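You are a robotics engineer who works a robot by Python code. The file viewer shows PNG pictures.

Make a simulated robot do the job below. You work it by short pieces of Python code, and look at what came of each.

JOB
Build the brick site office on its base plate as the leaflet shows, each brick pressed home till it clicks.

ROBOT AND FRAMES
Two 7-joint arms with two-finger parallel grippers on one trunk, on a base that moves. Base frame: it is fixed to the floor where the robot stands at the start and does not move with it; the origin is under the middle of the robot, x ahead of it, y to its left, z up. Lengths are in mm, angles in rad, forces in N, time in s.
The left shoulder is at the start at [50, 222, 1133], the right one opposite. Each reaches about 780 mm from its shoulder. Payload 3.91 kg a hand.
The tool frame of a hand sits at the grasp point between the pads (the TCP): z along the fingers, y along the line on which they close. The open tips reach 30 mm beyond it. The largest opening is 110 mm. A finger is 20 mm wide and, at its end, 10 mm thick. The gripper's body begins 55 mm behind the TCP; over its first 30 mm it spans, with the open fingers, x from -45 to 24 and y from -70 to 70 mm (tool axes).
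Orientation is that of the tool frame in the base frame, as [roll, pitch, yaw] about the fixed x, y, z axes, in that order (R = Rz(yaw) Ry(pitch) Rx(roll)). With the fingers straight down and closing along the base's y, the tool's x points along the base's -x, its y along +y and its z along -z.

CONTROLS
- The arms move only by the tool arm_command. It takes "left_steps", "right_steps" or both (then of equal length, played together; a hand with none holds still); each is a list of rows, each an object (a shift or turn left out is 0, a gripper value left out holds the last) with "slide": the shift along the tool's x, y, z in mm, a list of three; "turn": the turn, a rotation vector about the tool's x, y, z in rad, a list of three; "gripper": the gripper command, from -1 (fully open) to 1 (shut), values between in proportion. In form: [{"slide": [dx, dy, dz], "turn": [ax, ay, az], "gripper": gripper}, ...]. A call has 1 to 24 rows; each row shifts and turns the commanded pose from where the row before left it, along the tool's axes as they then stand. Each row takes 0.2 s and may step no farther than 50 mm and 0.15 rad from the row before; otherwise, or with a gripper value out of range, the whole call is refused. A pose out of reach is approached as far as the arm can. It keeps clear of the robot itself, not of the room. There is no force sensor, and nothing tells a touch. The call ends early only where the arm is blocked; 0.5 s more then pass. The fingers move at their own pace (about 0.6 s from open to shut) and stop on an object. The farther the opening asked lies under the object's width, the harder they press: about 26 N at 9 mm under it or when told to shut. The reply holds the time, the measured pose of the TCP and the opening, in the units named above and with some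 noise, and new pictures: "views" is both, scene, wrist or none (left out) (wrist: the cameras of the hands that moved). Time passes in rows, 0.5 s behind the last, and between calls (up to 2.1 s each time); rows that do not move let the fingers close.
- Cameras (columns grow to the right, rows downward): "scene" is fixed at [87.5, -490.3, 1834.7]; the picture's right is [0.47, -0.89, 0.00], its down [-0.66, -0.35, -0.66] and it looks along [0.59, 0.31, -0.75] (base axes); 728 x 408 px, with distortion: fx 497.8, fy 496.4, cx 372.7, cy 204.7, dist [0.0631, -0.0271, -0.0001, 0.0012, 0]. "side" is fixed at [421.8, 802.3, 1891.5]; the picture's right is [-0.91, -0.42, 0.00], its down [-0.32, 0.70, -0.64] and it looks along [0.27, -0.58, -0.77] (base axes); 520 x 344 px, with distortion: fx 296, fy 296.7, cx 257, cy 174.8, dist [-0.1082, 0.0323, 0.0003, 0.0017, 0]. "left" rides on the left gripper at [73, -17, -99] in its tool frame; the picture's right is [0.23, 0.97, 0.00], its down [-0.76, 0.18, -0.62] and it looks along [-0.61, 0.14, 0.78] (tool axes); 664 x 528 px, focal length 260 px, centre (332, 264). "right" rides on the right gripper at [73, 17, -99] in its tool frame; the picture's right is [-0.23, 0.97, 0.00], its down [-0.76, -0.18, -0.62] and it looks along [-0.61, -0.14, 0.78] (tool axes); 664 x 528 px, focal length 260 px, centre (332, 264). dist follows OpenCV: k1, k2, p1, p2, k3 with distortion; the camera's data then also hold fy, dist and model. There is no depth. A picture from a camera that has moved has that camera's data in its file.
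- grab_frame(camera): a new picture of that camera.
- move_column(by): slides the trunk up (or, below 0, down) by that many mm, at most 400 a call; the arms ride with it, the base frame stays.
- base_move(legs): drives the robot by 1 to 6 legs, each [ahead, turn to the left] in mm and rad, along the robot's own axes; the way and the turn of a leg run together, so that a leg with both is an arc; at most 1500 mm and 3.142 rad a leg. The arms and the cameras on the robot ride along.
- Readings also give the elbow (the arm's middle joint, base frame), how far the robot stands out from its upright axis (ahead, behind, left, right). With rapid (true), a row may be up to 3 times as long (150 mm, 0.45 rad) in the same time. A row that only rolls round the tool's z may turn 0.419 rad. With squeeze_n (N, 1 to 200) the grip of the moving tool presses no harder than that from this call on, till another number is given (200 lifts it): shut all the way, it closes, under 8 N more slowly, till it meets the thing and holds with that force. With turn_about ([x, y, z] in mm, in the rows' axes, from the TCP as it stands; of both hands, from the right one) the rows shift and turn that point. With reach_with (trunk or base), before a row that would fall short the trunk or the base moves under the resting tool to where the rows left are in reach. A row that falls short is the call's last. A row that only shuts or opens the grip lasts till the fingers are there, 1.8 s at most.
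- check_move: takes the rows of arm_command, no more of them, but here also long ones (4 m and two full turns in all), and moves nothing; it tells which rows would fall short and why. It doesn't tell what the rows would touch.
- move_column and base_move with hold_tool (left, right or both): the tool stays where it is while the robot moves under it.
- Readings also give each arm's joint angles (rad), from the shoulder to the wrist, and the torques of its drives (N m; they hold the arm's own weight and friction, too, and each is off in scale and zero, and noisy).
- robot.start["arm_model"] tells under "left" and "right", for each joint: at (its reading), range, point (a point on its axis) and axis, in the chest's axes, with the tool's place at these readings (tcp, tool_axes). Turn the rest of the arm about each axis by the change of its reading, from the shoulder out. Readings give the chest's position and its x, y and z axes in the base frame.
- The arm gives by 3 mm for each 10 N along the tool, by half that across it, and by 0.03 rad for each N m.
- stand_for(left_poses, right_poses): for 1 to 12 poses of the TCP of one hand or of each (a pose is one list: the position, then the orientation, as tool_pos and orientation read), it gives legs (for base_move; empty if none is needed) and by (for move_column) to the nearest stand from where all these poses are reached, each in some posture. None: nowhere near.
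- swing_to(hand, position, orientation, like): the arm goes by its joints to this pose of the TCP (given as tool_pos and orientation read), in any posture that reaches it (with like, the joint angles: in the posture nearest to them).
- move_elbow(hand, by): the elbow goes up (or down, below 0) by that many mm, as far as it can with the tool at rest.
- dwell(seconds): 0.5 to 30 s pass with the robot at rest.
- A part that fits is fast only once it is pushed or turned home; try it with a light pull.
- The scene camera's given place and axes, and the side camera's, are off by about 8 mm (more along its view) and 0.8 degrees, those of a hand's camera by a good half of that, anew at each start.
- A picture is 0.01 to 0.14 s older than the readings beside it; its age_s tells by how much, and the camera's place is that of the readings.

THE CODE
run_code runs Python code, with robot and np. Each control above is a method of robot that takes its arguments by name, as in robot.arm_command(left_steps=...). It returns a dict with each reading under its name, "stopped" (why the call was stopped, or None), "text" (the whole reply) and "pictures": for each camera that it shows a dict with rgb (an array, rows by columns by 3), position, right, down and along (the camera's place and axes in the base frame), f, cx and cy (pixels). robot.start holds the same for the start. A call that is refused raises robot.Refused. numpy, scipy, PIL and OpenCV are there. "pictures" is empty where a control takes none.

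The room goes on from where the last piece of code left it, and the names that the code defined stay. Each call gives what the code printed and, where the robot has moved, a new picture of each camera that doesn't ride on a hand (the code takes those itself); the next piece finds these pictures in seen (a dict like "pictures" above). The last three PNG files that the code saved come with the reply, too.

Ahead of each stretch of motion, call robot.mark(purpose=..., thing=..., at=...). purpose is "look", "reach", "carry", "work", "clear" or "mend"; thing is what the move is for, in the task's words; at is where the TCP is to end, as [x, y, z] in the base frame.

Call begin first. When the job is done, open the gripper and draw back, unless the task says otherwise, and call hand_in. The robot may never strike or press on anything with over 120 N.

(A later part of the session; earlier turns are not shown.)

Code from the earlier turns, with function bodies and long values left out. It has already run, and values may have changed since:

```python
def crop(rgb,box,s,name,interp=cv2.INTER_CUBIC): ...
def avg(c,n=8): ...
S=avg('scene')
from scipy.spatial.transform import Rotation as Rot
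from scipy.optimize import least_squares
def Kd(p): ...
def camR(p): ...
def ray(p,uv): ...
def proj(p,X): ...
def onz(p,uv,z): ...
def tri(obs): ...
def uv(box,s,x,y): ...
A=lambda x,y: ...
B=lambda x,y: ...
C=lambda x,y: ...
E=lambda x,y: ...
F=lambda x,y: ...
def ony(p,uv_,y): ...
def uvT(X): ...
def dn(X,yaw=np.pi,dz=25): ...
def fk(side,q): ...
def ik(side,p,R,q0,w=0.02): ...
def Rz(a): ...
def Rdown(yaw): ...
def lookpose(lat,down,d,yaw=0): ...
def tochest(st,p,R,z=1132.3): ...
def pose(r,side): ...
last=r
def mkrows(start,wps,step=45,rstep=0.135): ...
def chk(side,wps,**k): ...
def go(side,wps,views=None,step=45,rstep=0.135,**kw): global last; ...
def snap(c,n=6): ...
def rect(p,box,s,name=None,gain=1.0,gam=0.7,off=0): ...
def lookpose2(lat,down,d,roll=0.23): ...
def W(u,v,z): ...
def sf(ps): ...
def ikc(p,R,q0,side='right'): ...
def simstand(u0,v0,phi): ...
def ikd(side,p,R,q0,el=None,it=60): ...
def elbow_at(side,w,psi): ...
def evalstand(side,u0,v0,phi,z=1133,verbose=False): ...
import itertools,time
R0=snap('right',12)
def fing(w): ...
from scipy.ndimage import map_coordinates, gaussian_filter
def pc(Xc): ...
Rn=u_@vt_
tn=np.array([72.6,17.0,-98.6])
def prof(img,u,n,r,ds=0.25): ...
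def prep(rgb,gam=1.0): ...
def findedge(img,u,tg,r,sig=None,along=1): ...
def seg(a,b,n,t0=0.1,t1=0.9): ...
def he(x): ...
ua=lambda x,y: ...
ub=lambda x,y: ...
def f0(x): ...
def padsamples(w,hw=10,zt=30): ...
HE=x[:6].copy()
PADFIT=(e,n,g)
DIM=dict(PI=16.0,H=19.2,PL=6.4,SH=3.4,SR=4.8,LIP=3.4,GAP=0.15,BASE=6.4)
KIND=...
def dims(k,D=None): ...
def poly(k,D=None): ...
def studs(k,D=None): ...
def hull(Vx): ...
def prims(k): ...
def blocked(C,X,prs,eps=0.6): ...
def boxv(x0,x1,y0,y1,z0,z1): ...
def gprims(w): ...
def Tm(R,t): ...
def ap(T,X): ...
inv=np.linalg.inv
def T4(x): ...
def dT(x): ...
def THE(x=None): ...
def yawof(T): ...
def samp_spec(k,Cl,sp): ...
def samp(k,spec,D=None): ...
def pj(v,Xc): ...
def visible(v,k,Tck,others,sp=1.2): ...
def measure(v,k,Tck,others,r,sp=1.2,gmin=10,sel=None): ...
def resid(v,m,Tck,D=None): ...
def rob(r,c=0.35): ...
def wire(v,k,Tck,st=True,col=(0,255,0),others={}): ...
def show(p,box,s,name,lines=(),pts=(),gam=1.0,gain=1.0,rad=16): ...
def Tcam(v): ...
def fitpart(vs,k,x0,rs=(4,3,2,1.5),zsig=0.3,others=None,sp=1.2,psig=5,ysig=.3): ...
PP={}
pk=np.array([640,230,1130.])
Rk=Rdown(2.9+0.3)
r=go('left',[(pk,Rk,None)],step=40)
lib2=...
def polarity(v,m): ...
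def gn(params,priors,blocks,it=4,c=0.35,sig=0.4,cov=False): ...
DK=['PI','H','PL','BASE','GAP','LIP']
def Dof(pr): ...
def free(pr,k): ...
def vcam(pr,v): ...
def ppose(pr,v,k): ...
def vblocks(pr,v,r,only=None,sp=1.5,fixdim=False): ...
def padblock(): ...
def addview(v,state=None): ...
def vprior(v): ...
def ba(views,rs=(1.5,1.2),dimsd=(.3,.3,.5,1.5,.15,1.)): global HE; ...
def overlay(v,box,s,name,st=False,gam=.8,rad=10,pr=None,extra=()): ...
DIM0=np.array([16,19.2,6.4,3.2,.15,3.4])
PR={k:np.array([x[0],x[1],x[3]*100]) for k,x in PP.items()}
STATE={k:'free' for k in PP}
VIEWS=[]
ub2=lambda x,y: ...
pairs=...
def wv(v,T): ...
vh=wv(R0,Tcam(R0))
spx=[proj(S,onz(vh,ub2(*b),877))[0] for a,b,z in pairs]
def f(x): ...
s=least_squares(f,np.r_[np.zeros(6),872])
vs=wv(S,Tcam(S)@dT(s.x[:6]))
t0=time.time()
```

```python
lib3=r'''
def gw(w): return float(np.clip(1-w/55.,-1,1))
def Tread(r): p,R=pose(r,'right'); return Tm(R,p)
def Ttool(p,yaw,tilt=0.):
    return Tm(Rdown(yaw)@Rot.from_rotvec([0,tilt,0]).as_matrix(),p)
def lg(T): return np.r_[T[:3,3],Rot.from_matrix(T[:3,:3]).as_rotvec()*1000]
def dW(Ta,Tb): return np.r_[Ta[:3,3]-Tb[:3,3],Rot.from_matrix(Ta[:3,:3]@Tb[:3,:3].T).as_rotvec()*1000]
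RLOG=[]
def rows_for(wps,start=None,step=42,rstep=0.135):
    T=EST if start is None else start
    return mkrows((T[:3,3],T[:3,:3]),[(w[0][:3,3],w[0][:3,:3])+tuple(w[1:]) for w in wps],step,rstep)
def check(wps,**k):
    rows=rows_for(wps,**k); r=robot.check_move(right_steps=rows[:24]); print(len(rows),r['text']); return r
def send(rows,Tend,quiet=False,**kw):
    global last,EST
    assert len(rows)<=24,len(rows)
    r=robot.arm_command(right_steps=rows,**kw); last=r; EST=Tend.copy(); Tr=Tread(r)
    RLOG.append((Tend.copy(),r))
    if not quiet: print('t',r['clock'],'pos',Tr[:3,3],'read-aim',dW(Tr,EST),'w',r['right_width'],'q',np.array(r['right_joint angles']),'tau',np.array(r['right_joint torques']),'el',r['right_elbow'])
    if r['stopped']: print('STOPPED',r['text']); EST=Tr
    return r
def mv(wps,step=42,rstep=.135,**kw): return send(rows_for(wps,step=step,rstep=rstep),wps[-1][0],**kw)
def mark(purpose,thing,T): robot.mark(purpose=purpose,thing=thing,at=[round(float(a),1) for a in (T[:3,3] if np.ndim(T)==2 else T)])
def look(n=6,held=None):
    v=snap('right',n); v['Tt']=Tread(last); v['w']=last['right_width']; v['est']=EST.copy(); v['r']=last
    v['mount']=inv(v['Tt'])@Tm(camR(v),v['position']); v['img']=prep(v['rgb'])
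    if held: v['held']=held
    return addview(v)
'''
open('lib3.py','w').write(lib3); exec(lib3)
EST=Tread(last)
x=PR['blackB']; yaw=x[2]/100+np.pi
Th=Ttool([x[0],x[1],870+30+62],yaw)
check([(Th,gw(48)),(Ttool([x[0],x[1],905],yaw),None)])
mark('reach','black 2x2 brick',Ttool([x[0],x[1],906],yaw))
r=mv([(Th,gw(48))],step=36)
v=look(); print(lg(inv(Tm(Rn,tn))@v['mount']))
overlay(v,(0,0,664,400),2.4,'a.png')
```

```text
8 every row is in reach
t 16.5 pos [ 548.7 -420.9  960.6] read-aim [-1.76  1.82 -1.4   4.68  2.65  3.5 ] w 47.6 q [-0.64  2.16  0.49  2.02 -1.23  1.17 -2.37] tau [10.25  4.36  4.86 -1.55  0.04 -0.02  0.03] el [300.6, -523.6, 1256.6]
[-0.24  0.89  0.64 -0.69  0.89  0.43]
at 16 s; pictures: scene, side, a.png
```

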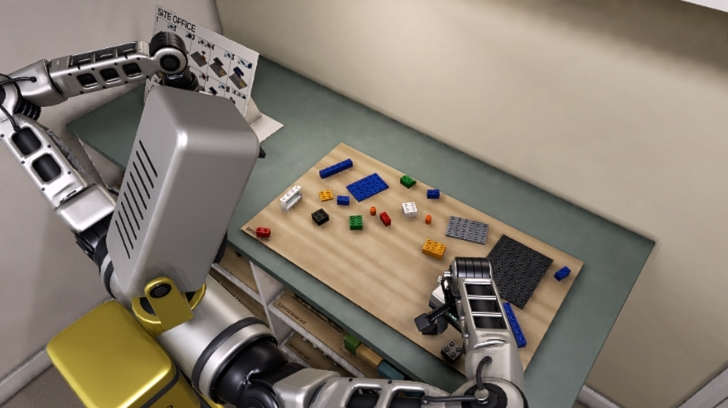

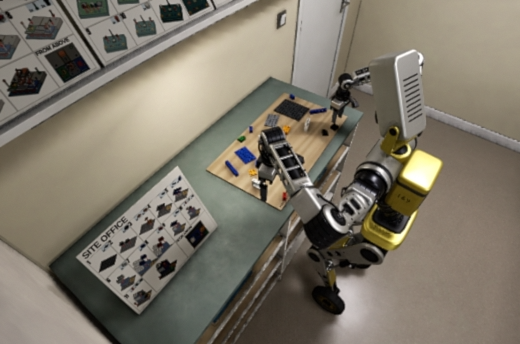

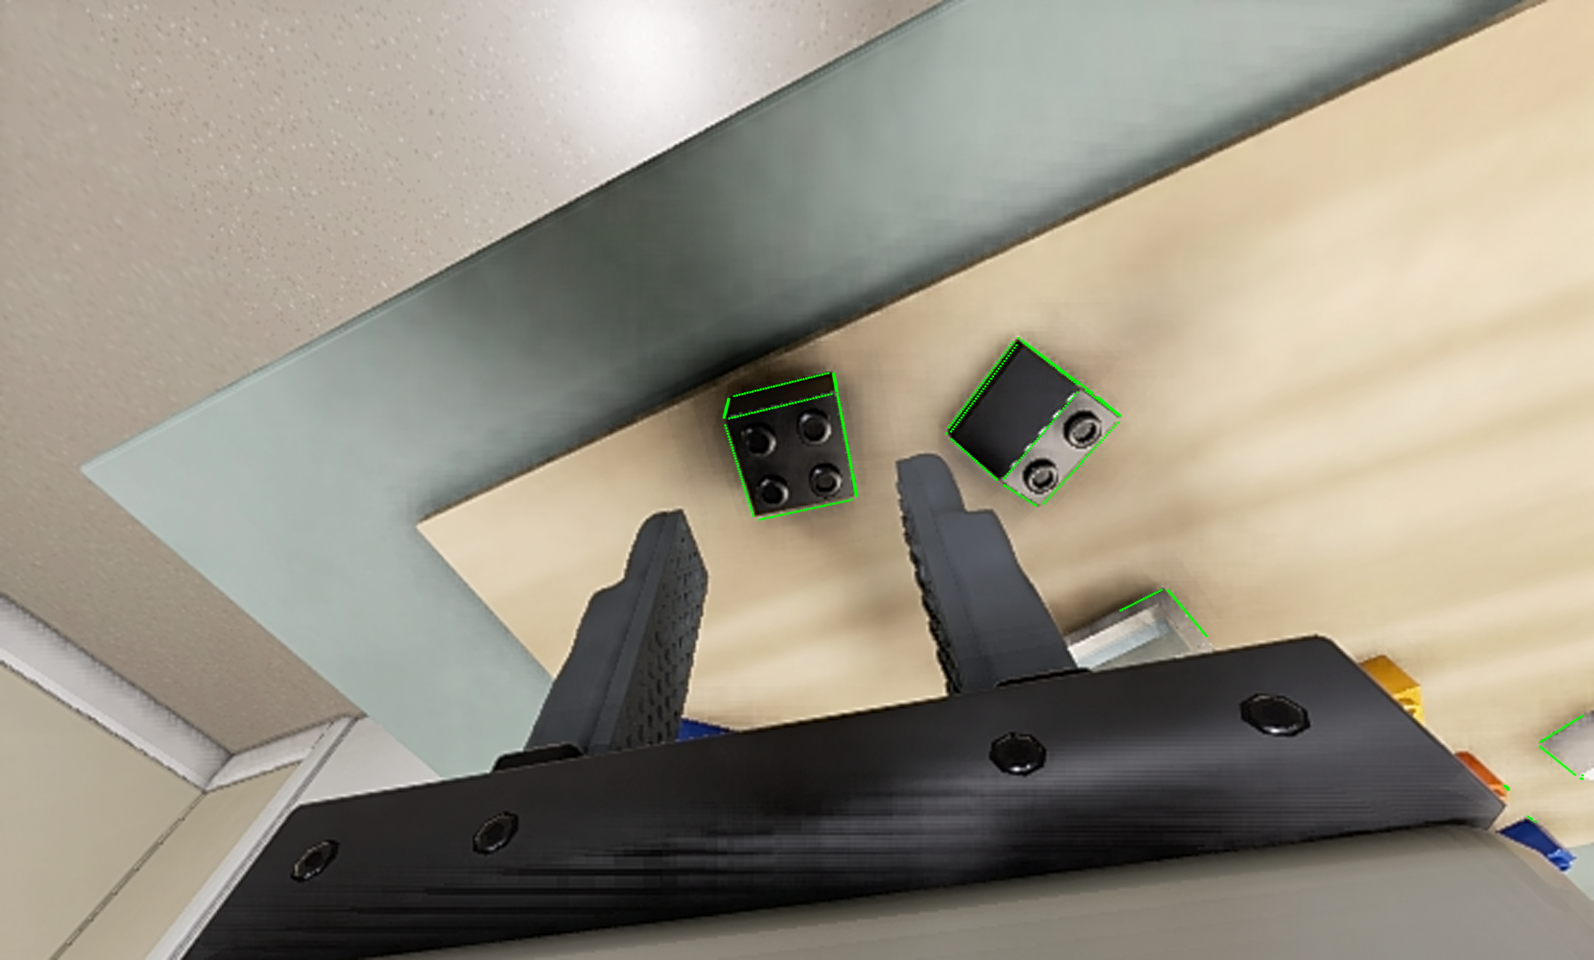

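```python
def findedge(img,u,tg,r,sig=None,along=1):
    n=np.c_[-tg[:,1],tg[:,0]]
    vs=[prof(img,u+tg*a,n,r+1.5) for a in np.arange(-along,along+.1,1.)]; s0=vs[0][0]; v=np.mean([x[1] for x in vs],0)
    g=np.linalg.norm(v[:,4:]-v[:,:-4],axis=-1); s=s0[2:-2]; sig=sig or r
    ispk=np.zeros_like(g,bool); ispk[:,1:-1]=(g[:,1:-1]>=g[:,:-2])&(g[:,1:-1]>g[:,2:])&(np.abs(s[1:-1])<=r)
    sc=g*np.exp(-.5*(s/sig)**2)*ispk; k=np.clip(sc.argmax(1),5,len(s)-6); i=np.arange(len(u)); gb=g[i,k]*(sc.max(1)>0)
    vl=(np.clip(v,0,None)/255+.055)**GAMMA; gl=np.linalg.norm(vl[:,4:]-vl[:,:-4],axis=-1)
    win=k[:,None]+np.arange(-3,4); k=win[i,gl[i[:,None],win].argmax(1)]
    a,b,c=gl[i,k-1],gl[i,k],gl[i,k+1]; d=s[k]+0.25*np.clip(0.5*(a-c)/(a-2*b+c-1e-12),-1,1)
    return u+n*d[:,None],n,gb,d
def repad():
    global PADFIT
    t,R=he(HE); Pp,Dd=padsamples(110,9.7); u=pc((Pp-t)@R); tg=pc((Pp+Dd*.5-t)@R)-u; tg/=np.linalg.norm(tg,axis=1)[:,None]
    PADFIT=findedge(R0['img'],u,tg,1.5)[:3]
v['skip']=['winB','white','orB','yellow','blue2a']
for GAMMA in (1.0,2.4):
    repad(); print('gamma',GAMMA); bl=ba(VIEWS,rs=(1.5,1.2),dimsd=(.1,.2,.2,.5,.1,1.))
show(v,(290,130,480,225),8,'a.png',gam=.6)
```

```text
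gamma 1.0
he [-5.16 -1.37 -0.07  0.04  0.24  0.48] +- [0.24 0.35 0.27 0.21 0.23 0.17]
hw [9.7] +- [0.06]
zb [867.47] +- [1.2]
bias [0.28] +- [0.06]
sbias [0.18] +- [0.06]
dim [16.11 18.86  6.17  1.49  0.3   1.04] +- [0.06 0.14 0.16 0.29 0.05 0.36]
view 0 [ 7.31  7.52 -1.41 -0.22 -0.76  0.77] 2281 0.14
view 1 [ 0.03 -0.05  0.07 -0.03  0.01  0.02] 1365 0.13
view 2 [ 0.01  0.09 -0.15 -0.01  0.02 -0.01] 300 0.2
gamma 2.4
he [-5.12 -1.35 -0.09  0.    0.23  0.49] +- [0.23 0.34 0.27 0.21 0.22 0.16]
hw [9.72] +- [0.06]
zb [867.22] +- [1.2]
bias [-0.03] +- [0.06]
sbias [-0.26] +- [0.06]
dim [16.13 18.96  6.24  1.45  0.26  1.46] +- [0.06 0.14 0.16 0.29 0.05 0.34]
view 0 [ 6.84  6.99 -1.41 -0.26 -0.72  0.76] 2287 0.14
view 1 [ 0.06 -0.03  0.18 -0.03  0.    0.01] 1391 0.14
view 2 [-0.04  0.1  -0.26 -0.01  0.01 -0.01] 311 0.15
at 16 s; pictures: a.png
```

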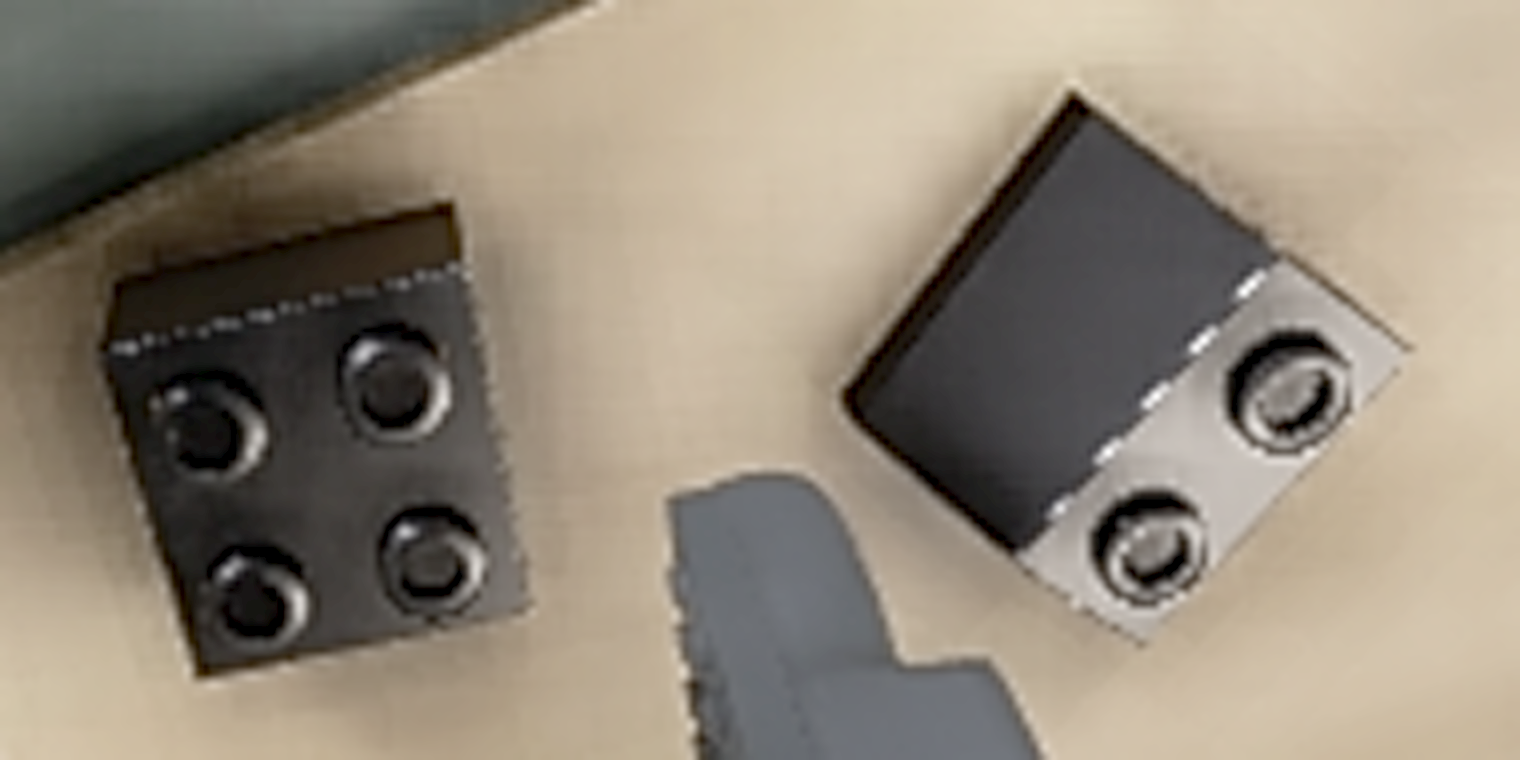

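```python
bl=ba(VIEWS,rs=(1.2,),dimsd=(.03,.1,.1,.5,.1,1.))
def Tview(v,pr=None): pr=pr or PR; return v['Tt']@dT(pr['v'+v['id']])
EST=Tview(v); x=PR['blackB']; yaw=x[2]/100+np.pi; print(x)
Tg=Ttool([x[0],x[1],PR['zb'][0]+7+30],yaw)
rows=rows_for([(Tg@Tm(np.eye(3),[0,0,-22]),None),(Tg,None,12)])+[{'gripper':1.0}]
r=send(rows,Tg)
v=look(); v['skip']=['winB','white','orB','yellow','blue2a','blackB']
overlay(v,(230,110,500,310),5.5,'a.png',gam=.6)
```

```text
he [-5.18 -1.34 -0.16  0.07  0.21  0.49] +- [0.23 0.35 0.27 0.21 0.22 0.16]
hw [9.73] +- [0.06]
zb [868.3] +- [0.97]
bias [0.01] +- [0.05]
sbias [-0.24] +- [0.06]
dim [16.03 19.1   6.35  1.51  0.23  1.68] +- [0.03 0.09 0.09 0.29 0.05 0.34]
view 0 [ 7.74  7.85  1.92 -0.26 -0.77  0.79] 2293 0.15
view 1 [-0.13  0.08  0.45 -0.03  0.01  0.02] 1391 0.15
view 2 [ 0.11  0.01 -0.53 -0.01  0.02 -0.01] 310 0.15
[ 550.35 -422.76  -32.74]
t 18.1 pos [ 553.3 -427.2  916.4] read-aim [  2.95  -4.44  11.1  -26.5   -1.53  -2.28] w 27.4 q [-0.76  2.19  0.46  2.   -1.32  1.05 -2.32] tau [ 1.24  2.57  0.7   1.29  1.07 -1.89  0.  ] el [324.6, -516.0, 1248.3]
at 18 s; pictures: scene, side, a.png
```

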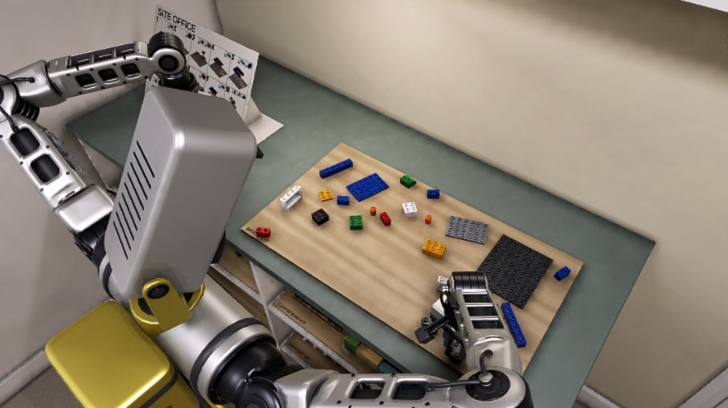

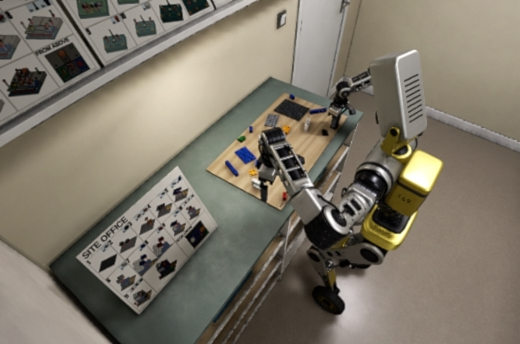

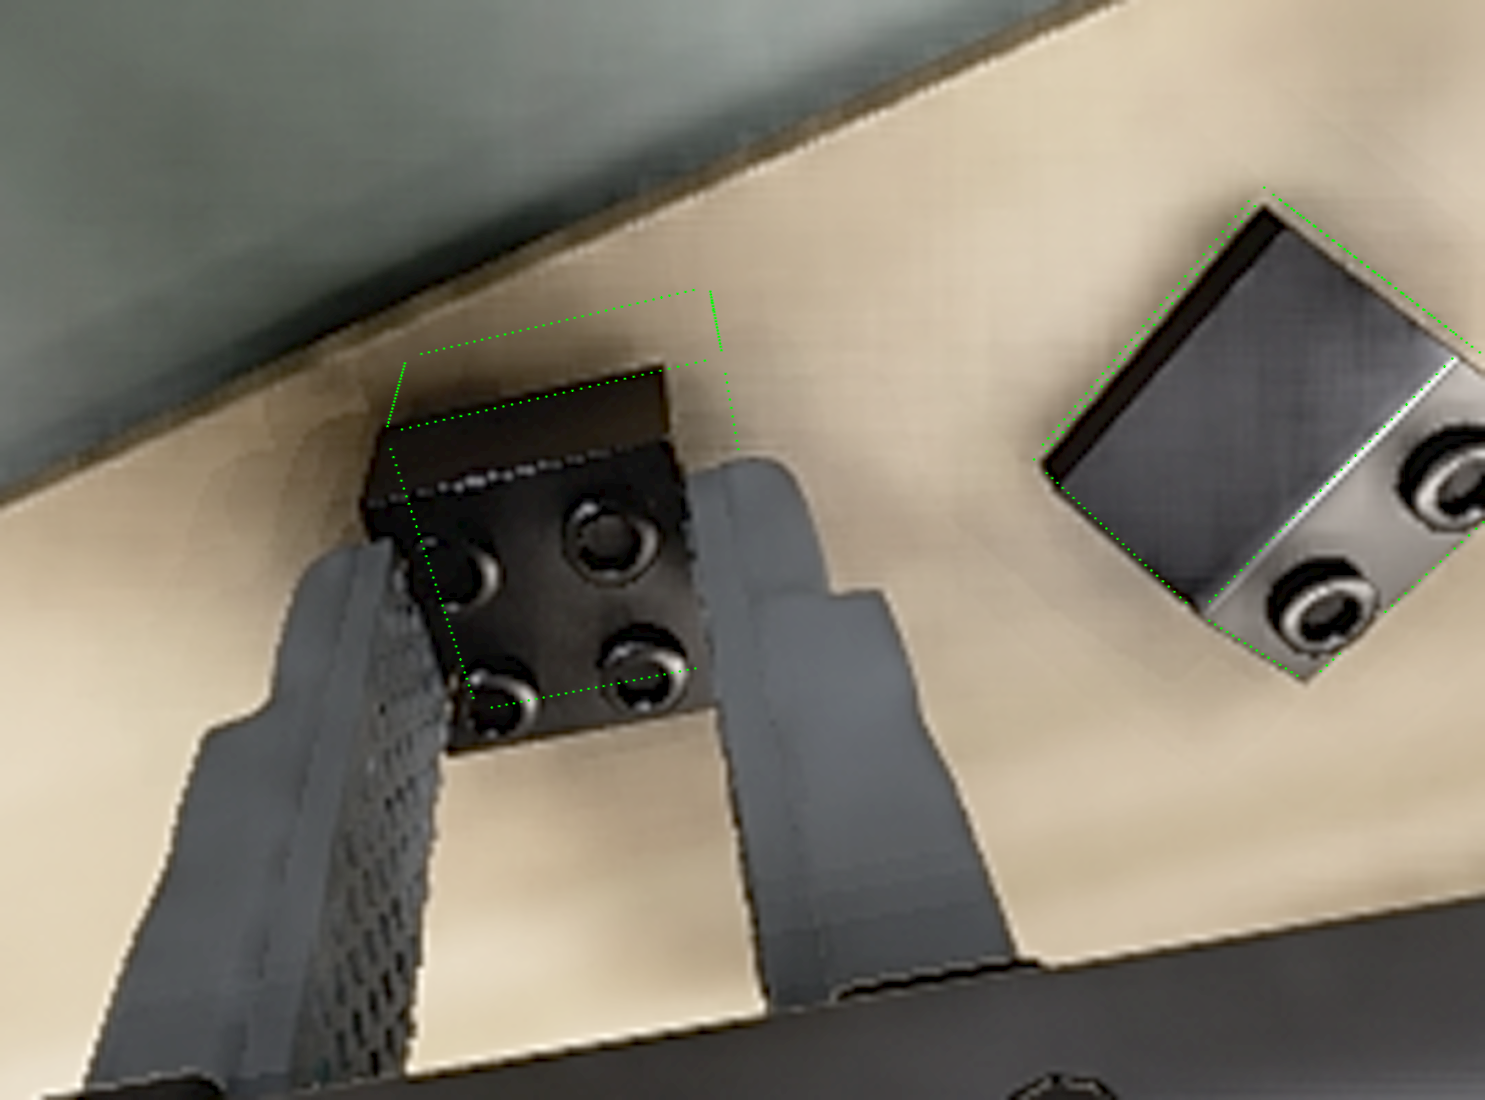

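```python
VIEWS.pop()
mark('mend','black 2x2 brick',Tg)
Tu=Tg.copy(); Tu[2,3]+=13
rows=rows_for([(Tu,None)])+[{},{},{'gripper':gw(48)}]
r=send(rows,Tu)
v=look(); v['skip']=['winB','white','orB','yellow','blue2a']
for w_ in VIEWS[:-1]: w_.setdefault('alias',{})['blackB']='blackB_0'
PR['blackB_0']=PR['blackB'].copy()
x,info=fitpart([v],'blackB',[556,-428,PR['zb'][0],PR['blackB'][2]/100],rs=(8,5,3,2,1.5),zsig=.01); print(x,info)
PR['blackB']=np.array([x[0],x[1],x[3]*100])
overlay(v,(230,110,500,310),5.5,'a.png',gam=.6)
```

```text
t 19.4 pos [ 551.5 -425.2  919.8] read-aim [ 1.15 -2.44  1.5  -3.12 -4.22 -3.16] w 48.0 q [-0.75  2.18  0.46  2.   -1.31  1.06 -2.33] tau [10.53  4.04  5.1  -1.61  0.14 -0.05 -0.03] el [316.2, -522.6, 1245.8]
[ 554.04 -426.32  868.3    -0.33] {'n': 185, 'med': 0.12, 'inl': 0.94, 'sd': array([0.03, 0.03, 0.01, 0.  ])}
at 19 s; pictures: scene, side, a.png
```

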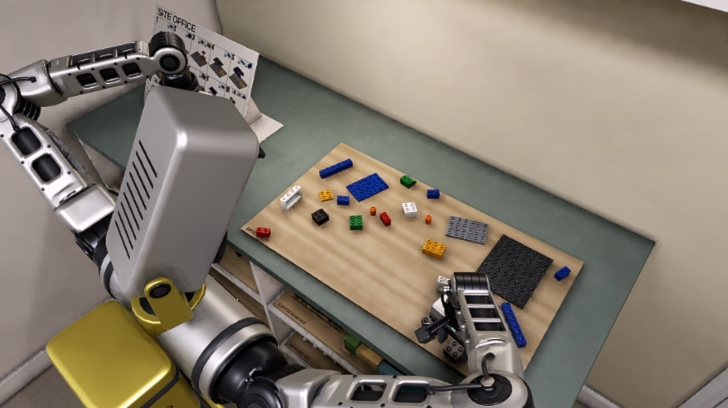

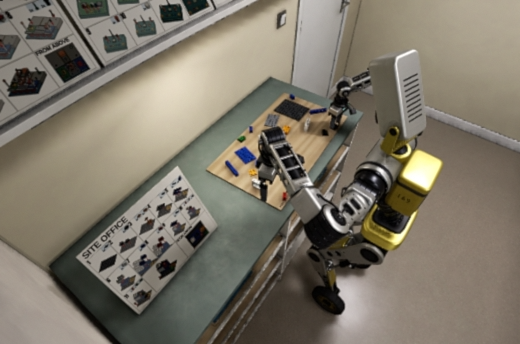

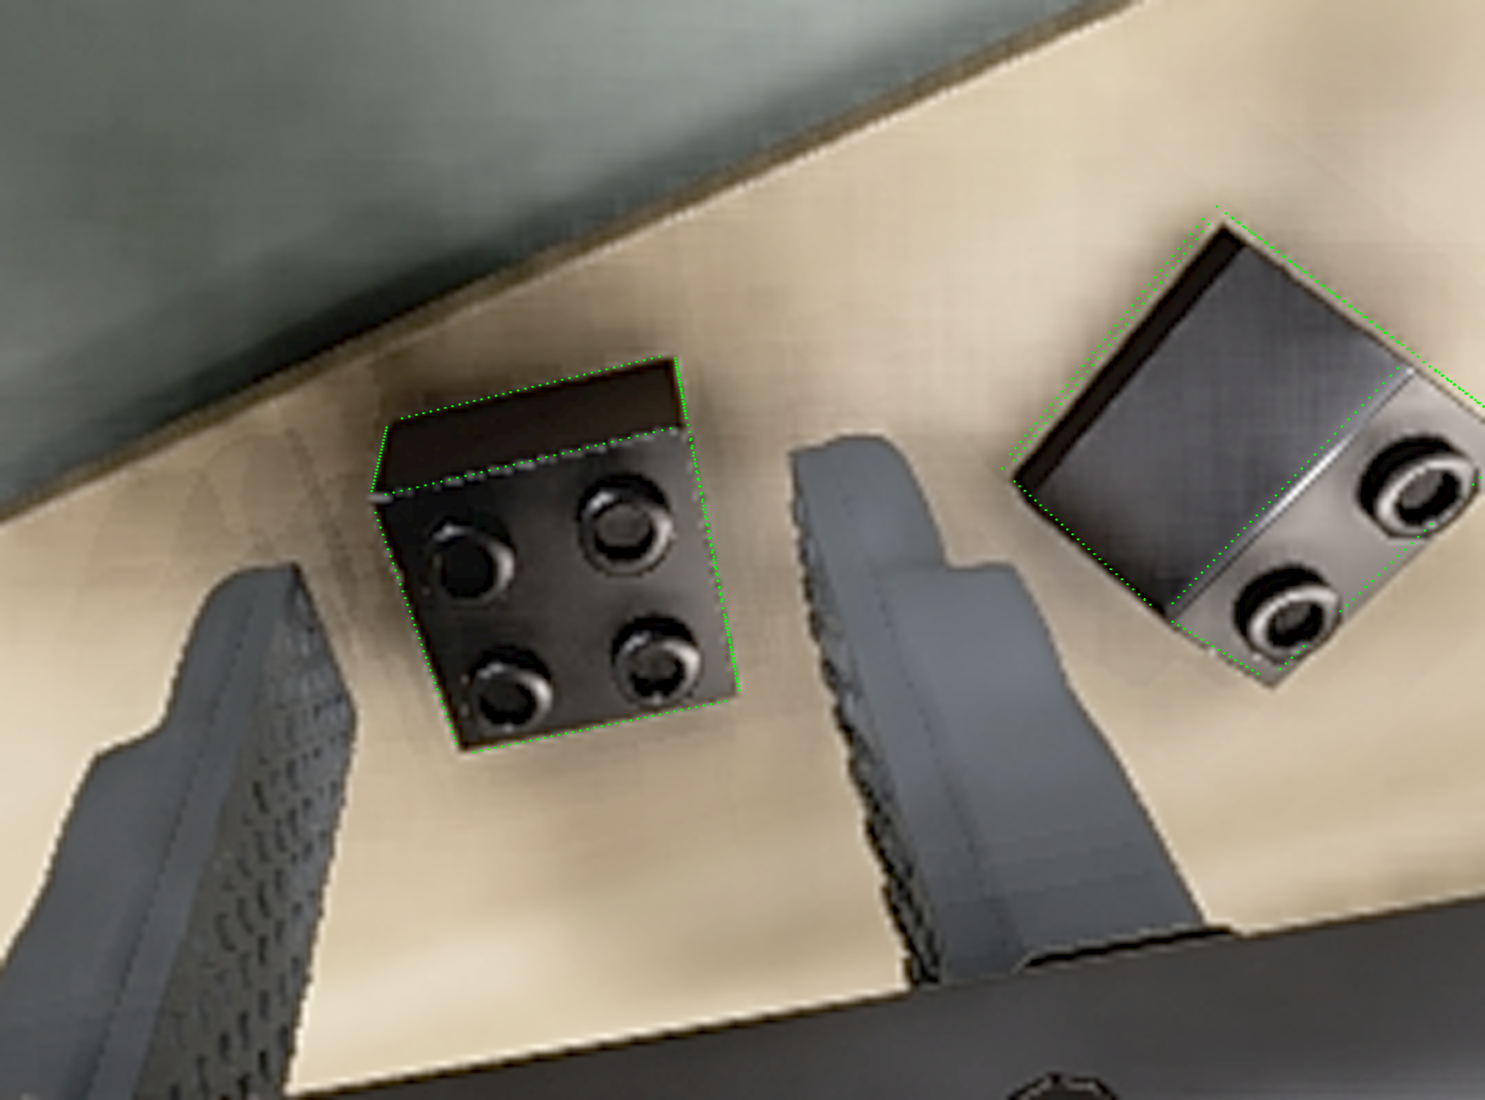

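```python
print(lg(inv(Tm(Rn,tn))@v['mount']), v['pstd'], v['rstd']*1000)
g=robot.grab_frame(camera='right')['pictures']['right']; print(g['position'],v['position'],g['age_s'])
r=robot.dwell(seconds=0.5); print(r['clock'],dW(Tread(r),Tread(last)),r['right_joint angles'],last['right_joint angles'],r['chest position'],last['chest position']); last=r
v2=look(); v2['skip']=v['skip']; print(lg(inv(Tm(Rn,tn))@v2['mount']), v2['pstd'],v2['position'])
def vprior(v): return (np.zeros(6),[1.,1.,1.,.2,.2,.2]) if 'Tt' in v else (np.zeros(6),[8,8,12,1.4,1.4,1.4])
bl=ba(VIEWS,rs=(4,3,2,1.2),dimsd=(.03,.1,.1,.5,.1,1.))
print(PR['blackB'],PR['blackB_0'])
overlay(v2,(230,110,500,310),5.5,'a.png',gam=.6)
```

```text
[-0.38 -1.28  0.78  3.46 -0.   -2.37] [0. 0. 0.] [0. 0. 0.]
[ 487.3 -385.3 1016.6] [ 487.3 -385.3 1016.6] 0.1
19.9 [ 0.1 -0.1  0.   0.   0.   0. ] [-0.752, 2.178, 0.456, 2.004, -1.306, 1.056, -2.335] [-0.752, 2.178, 0.456, 2.004, -1.306, 1.056, -2.335] [250.2, -30.7, 1128.9] [250.2, -30.7, 1128.9]
[-0.35 -1.39  0.69  3.15 -0.07 -2.24] [0. 0. 0.] [ 487.3 -385.3 1016.6]
he [-5.22 -1.26 -0.2   0.09  0.15  0.48] +- [0.22 0.35 0.26 0.19 0.23 0.17]
hw [9.74] +- [0.06]
zb [868.67] +- [0.81]
bias [0.05] +- [0.05]
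sbias [-0.24] +- [0.06]
dim [16.03 19.06  6.34  1.53  0.22  0.28] +- [0.03 0.08 0.09 0.29 0.05 0.16]
view 0 [ 9.72  5.19  2.59 -0.44 -0.88  0.98] 2297 0.15
view 1 [-0.72  0.16  0.44 -0.09 -0.01  0.06] 1369 0.14
view 2 [-0.33  0.06 -0.92 -0.04  0.04  0.  ] 302 0.16
view 3 [ 0.55 -0.09  0.25  0.02  0.03 -0.04] 296 0.11
view 4 [ 0.58 -0.05  0.06  0.02  0.04 -0.  ] 298 0.12
[ 553.23 -426.09  -32.65] [ 550.76 -422.84  -32.8 ]
at 20 s; pictures: scene, side, a.png
```

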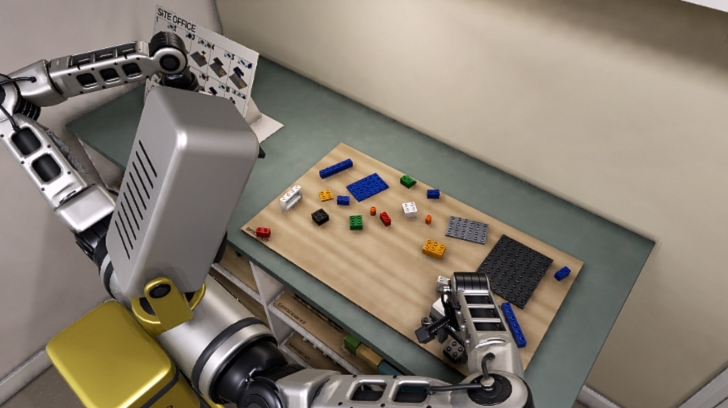

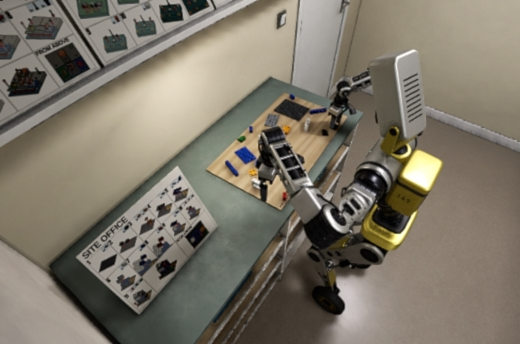

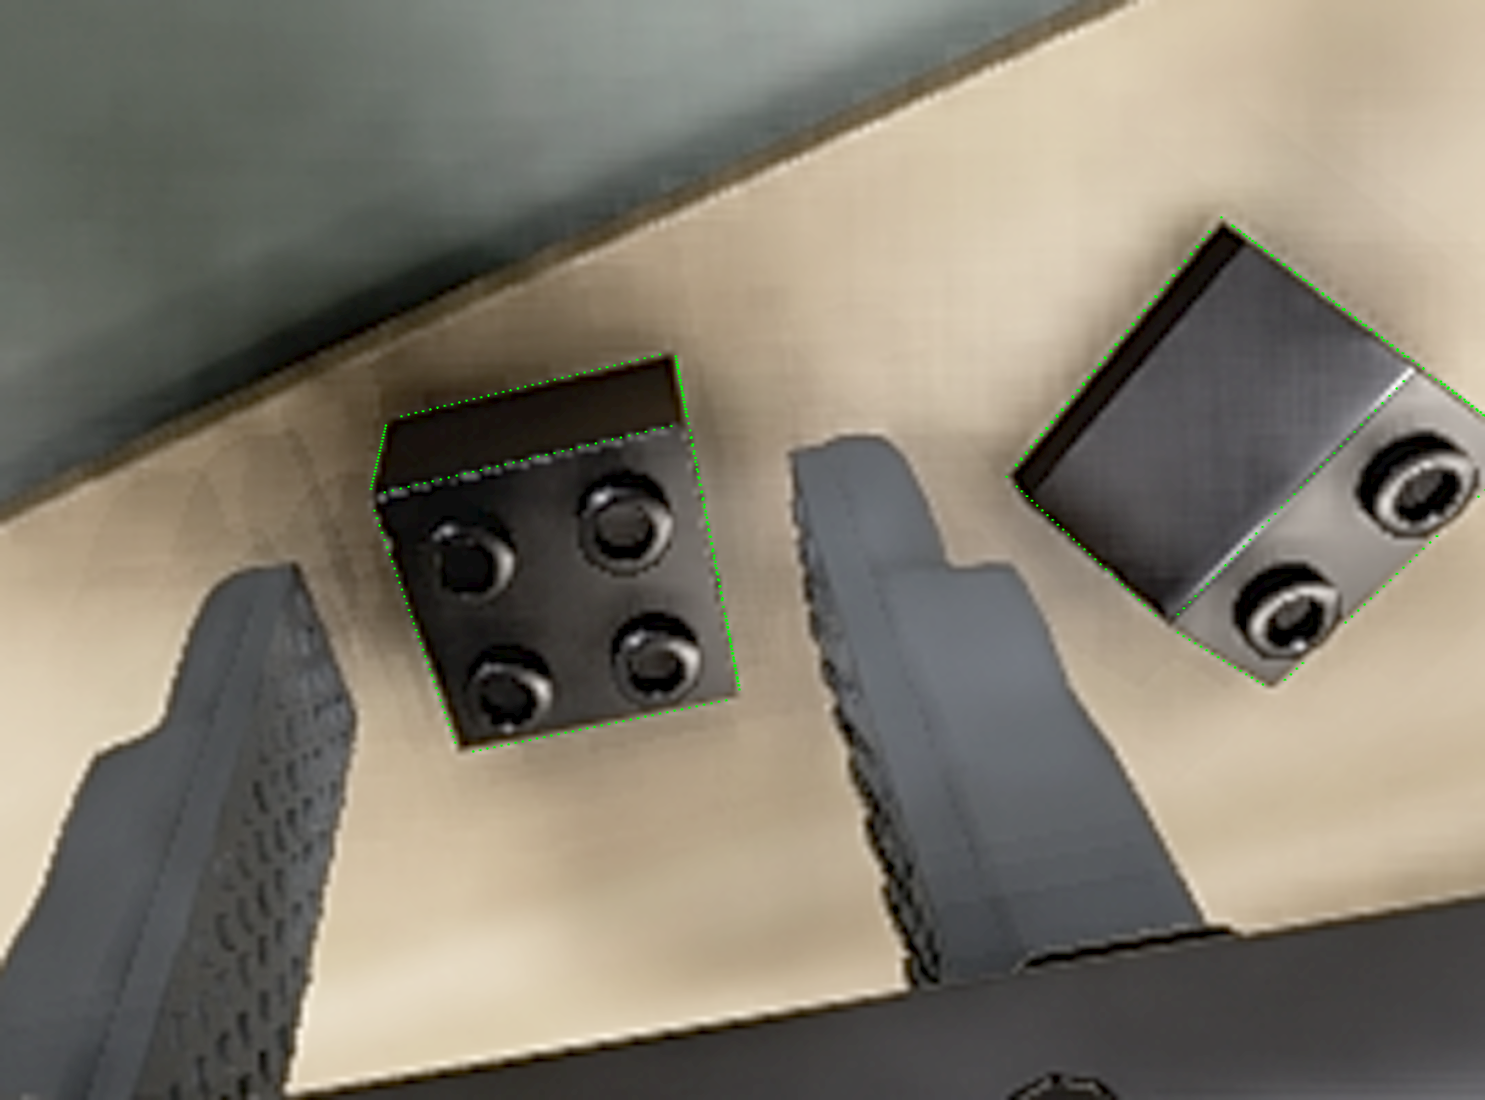

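```python
VIEWS.remove(v) if False else None
VIEWS[:]=[w_ for w_ in VIEWS if w_ is not v]; NV=[5]
def addview(v,state=None):
    v['id']=str(NV[0]); NV[0]+=1; v['state']=dict(state or STATE); VIEWS.append(v); PR['v'+v['id']]=np.zeros(6); return v
PR['dim'][5]=3.4; DIM['LIP']=3.4
EST=Tview(v2); x=PR['blackB']; yaw=x[2]/100+np.pi
Tg=Ttool([x[0],x[1],PR['zb'][0]+7+30],yaw)
mark('reach','black 2x2 brick',Tg)
r=send(rows_for([(Tg,None,8)])+[{},{},{'gripper':1.0}],Tg)
v=look(); v['skip']=['winB','white','orB','yellow','blue2a','blackB']
print(lg(inv(Tm(Rn,tn))@v['mount']))
overlay(v,(230,110,500,310),5.5,'a.png',gam=.6)
```

```text
t 21.2 pos [ 554.  -426.1  904.4] read-aim [ 0.77 -0.01 -1.27 -2.46  0.83  1.91] w 30.7 q [-0.8   2.19  0.45  1.99 -1.32  1.02 -2.33] tau [10.8   3.66  4.61 -1.29  0.19 -0.05  0.01] el [325.5, -525.8, 1242.6]
[-0.44  0.1  -0.62 -2.04 -0.67  0.39]
at 21 s; pictures: scene, side, a.png
```

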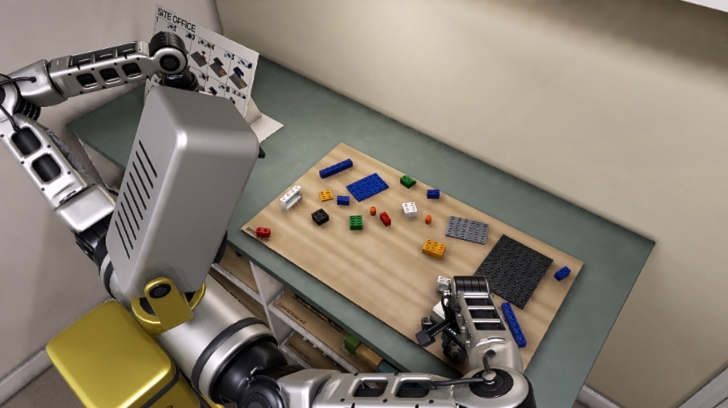

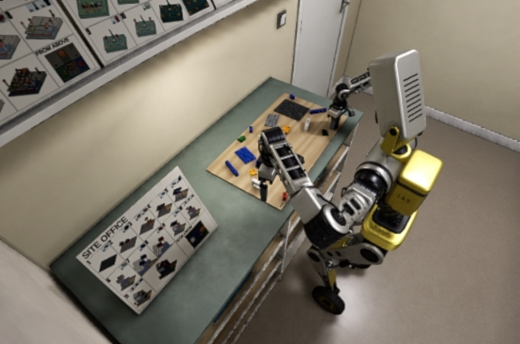

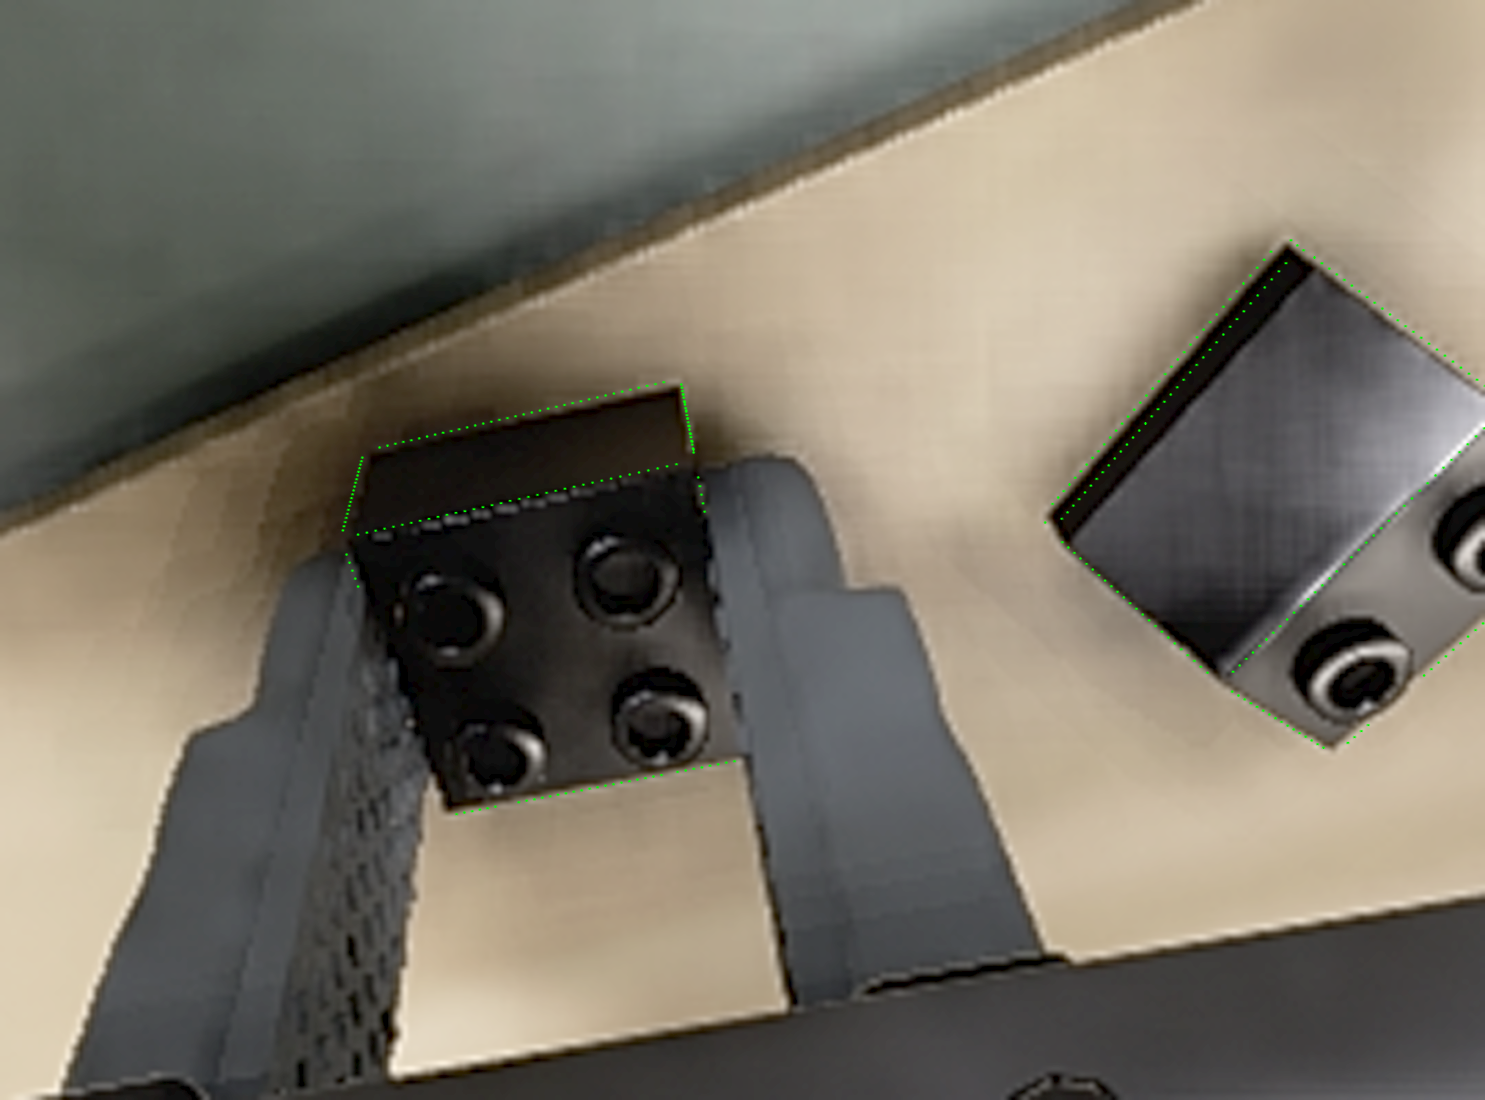

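```python
lib4=r'''
FLIP=np.diag([1.,-1,-1,1])
def fitheld(vs,k,T0,sd=(1.5,.3,.8,.3,.4,.5),rs=(2.5,1.5,1.0),show_=True):
    """part pose in the tool frame; the correction is in the part's own axes"""
    pr={'h':np.zeros(6)}; Ci=inv(THE())
    for r in rs:
        bl=[]
        for v in vs:
            m=measure(v,k,Ci@T0@dT(pr['h']),{},r,sp=.8,gmin=8)
            if m: bl.append((['h'],lambda pr,v=v,m=m:resid(v,m,Ci@T0@dT(pr['h'])),m['w']*.4))
        s=gn(pr,{'h':(np.zeros(6),sd)},bl,it=3,c=r/4)
    rr=np.concatenate([b[1](pr) for b in bl]); T=T0@dT(pr['h'])
    if show_: print('held',k,'corr',pr['h'],'sd',s['h'],'pos',T[:3,3],'n',len(rr),'med',np.median(np.abs(rr)).round(2))
    return T
'''
open('lib4.py','w').write(lib4); exec(lib4)
T0=Tm(np.diag([-1.,1,-1]),[0,0,36]); Hd=fitheld([v],'blackB',T0,sd=(2,1,3,.3,.4,.5))
vgrip=v; STATE.pop('blackB')
T1=EST.copy(); T1[2,3]+=45
Tc=Ttool([745,-458,985],2.98)
check([(T1,None),(Tc,None)])
mark('carry','black 2x2 brick',[857,-478,908])
r=mv([(T1,None,25),(Tc,None)])
v=look(held=('blackB',Hd)); va=v
Hd=fitheld([v],'blackB',T0,sd=(2,1,3,.3,.4,.5))
overlay(v,(0,0,664,400),2.4,'a.png',gam=.6)
```

```text
held blackB corr [ 0.31 -0.28 -1.32  0.03  0.   -0.09] sd [0.26 0.13 0.47 0.29 0.36 0.45] pos [-0.31 -0.28 37.32] n 147 med 0.1
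7 right hand would fall short: row 7 (row 7: joint 1, 2 at its end (1 is at the shoulder); short by 19.0 mm and 0.017 rad; another posture of the arm reaches the last pose; with reach_with the robot looks for a place from which the rows are in reach)
t 23.1 pos [ 727.9 -453.6  981.5] read-aim [-17.1    4.4   -3.5   -3.23  -3.51 -15.01] w 30.7 q [-1.16  2.56  0.89  1.09 -1.05  1.36 -2.87] tau [15.73  1.88  4.99 -2.83  0.21  0.02 -0.07] el [443.2, -462.2, 1219.1]
held blackB corr [ 0.54 -0.22 -1.72  0.02  0.12  0.03] sd [0.21 0.11 0.4  0.29 0.36 0.43] pos [-0.54 -0.22 37.72] n 158 med 0.13
at 23 s; pictures: scene, side, a.png
```

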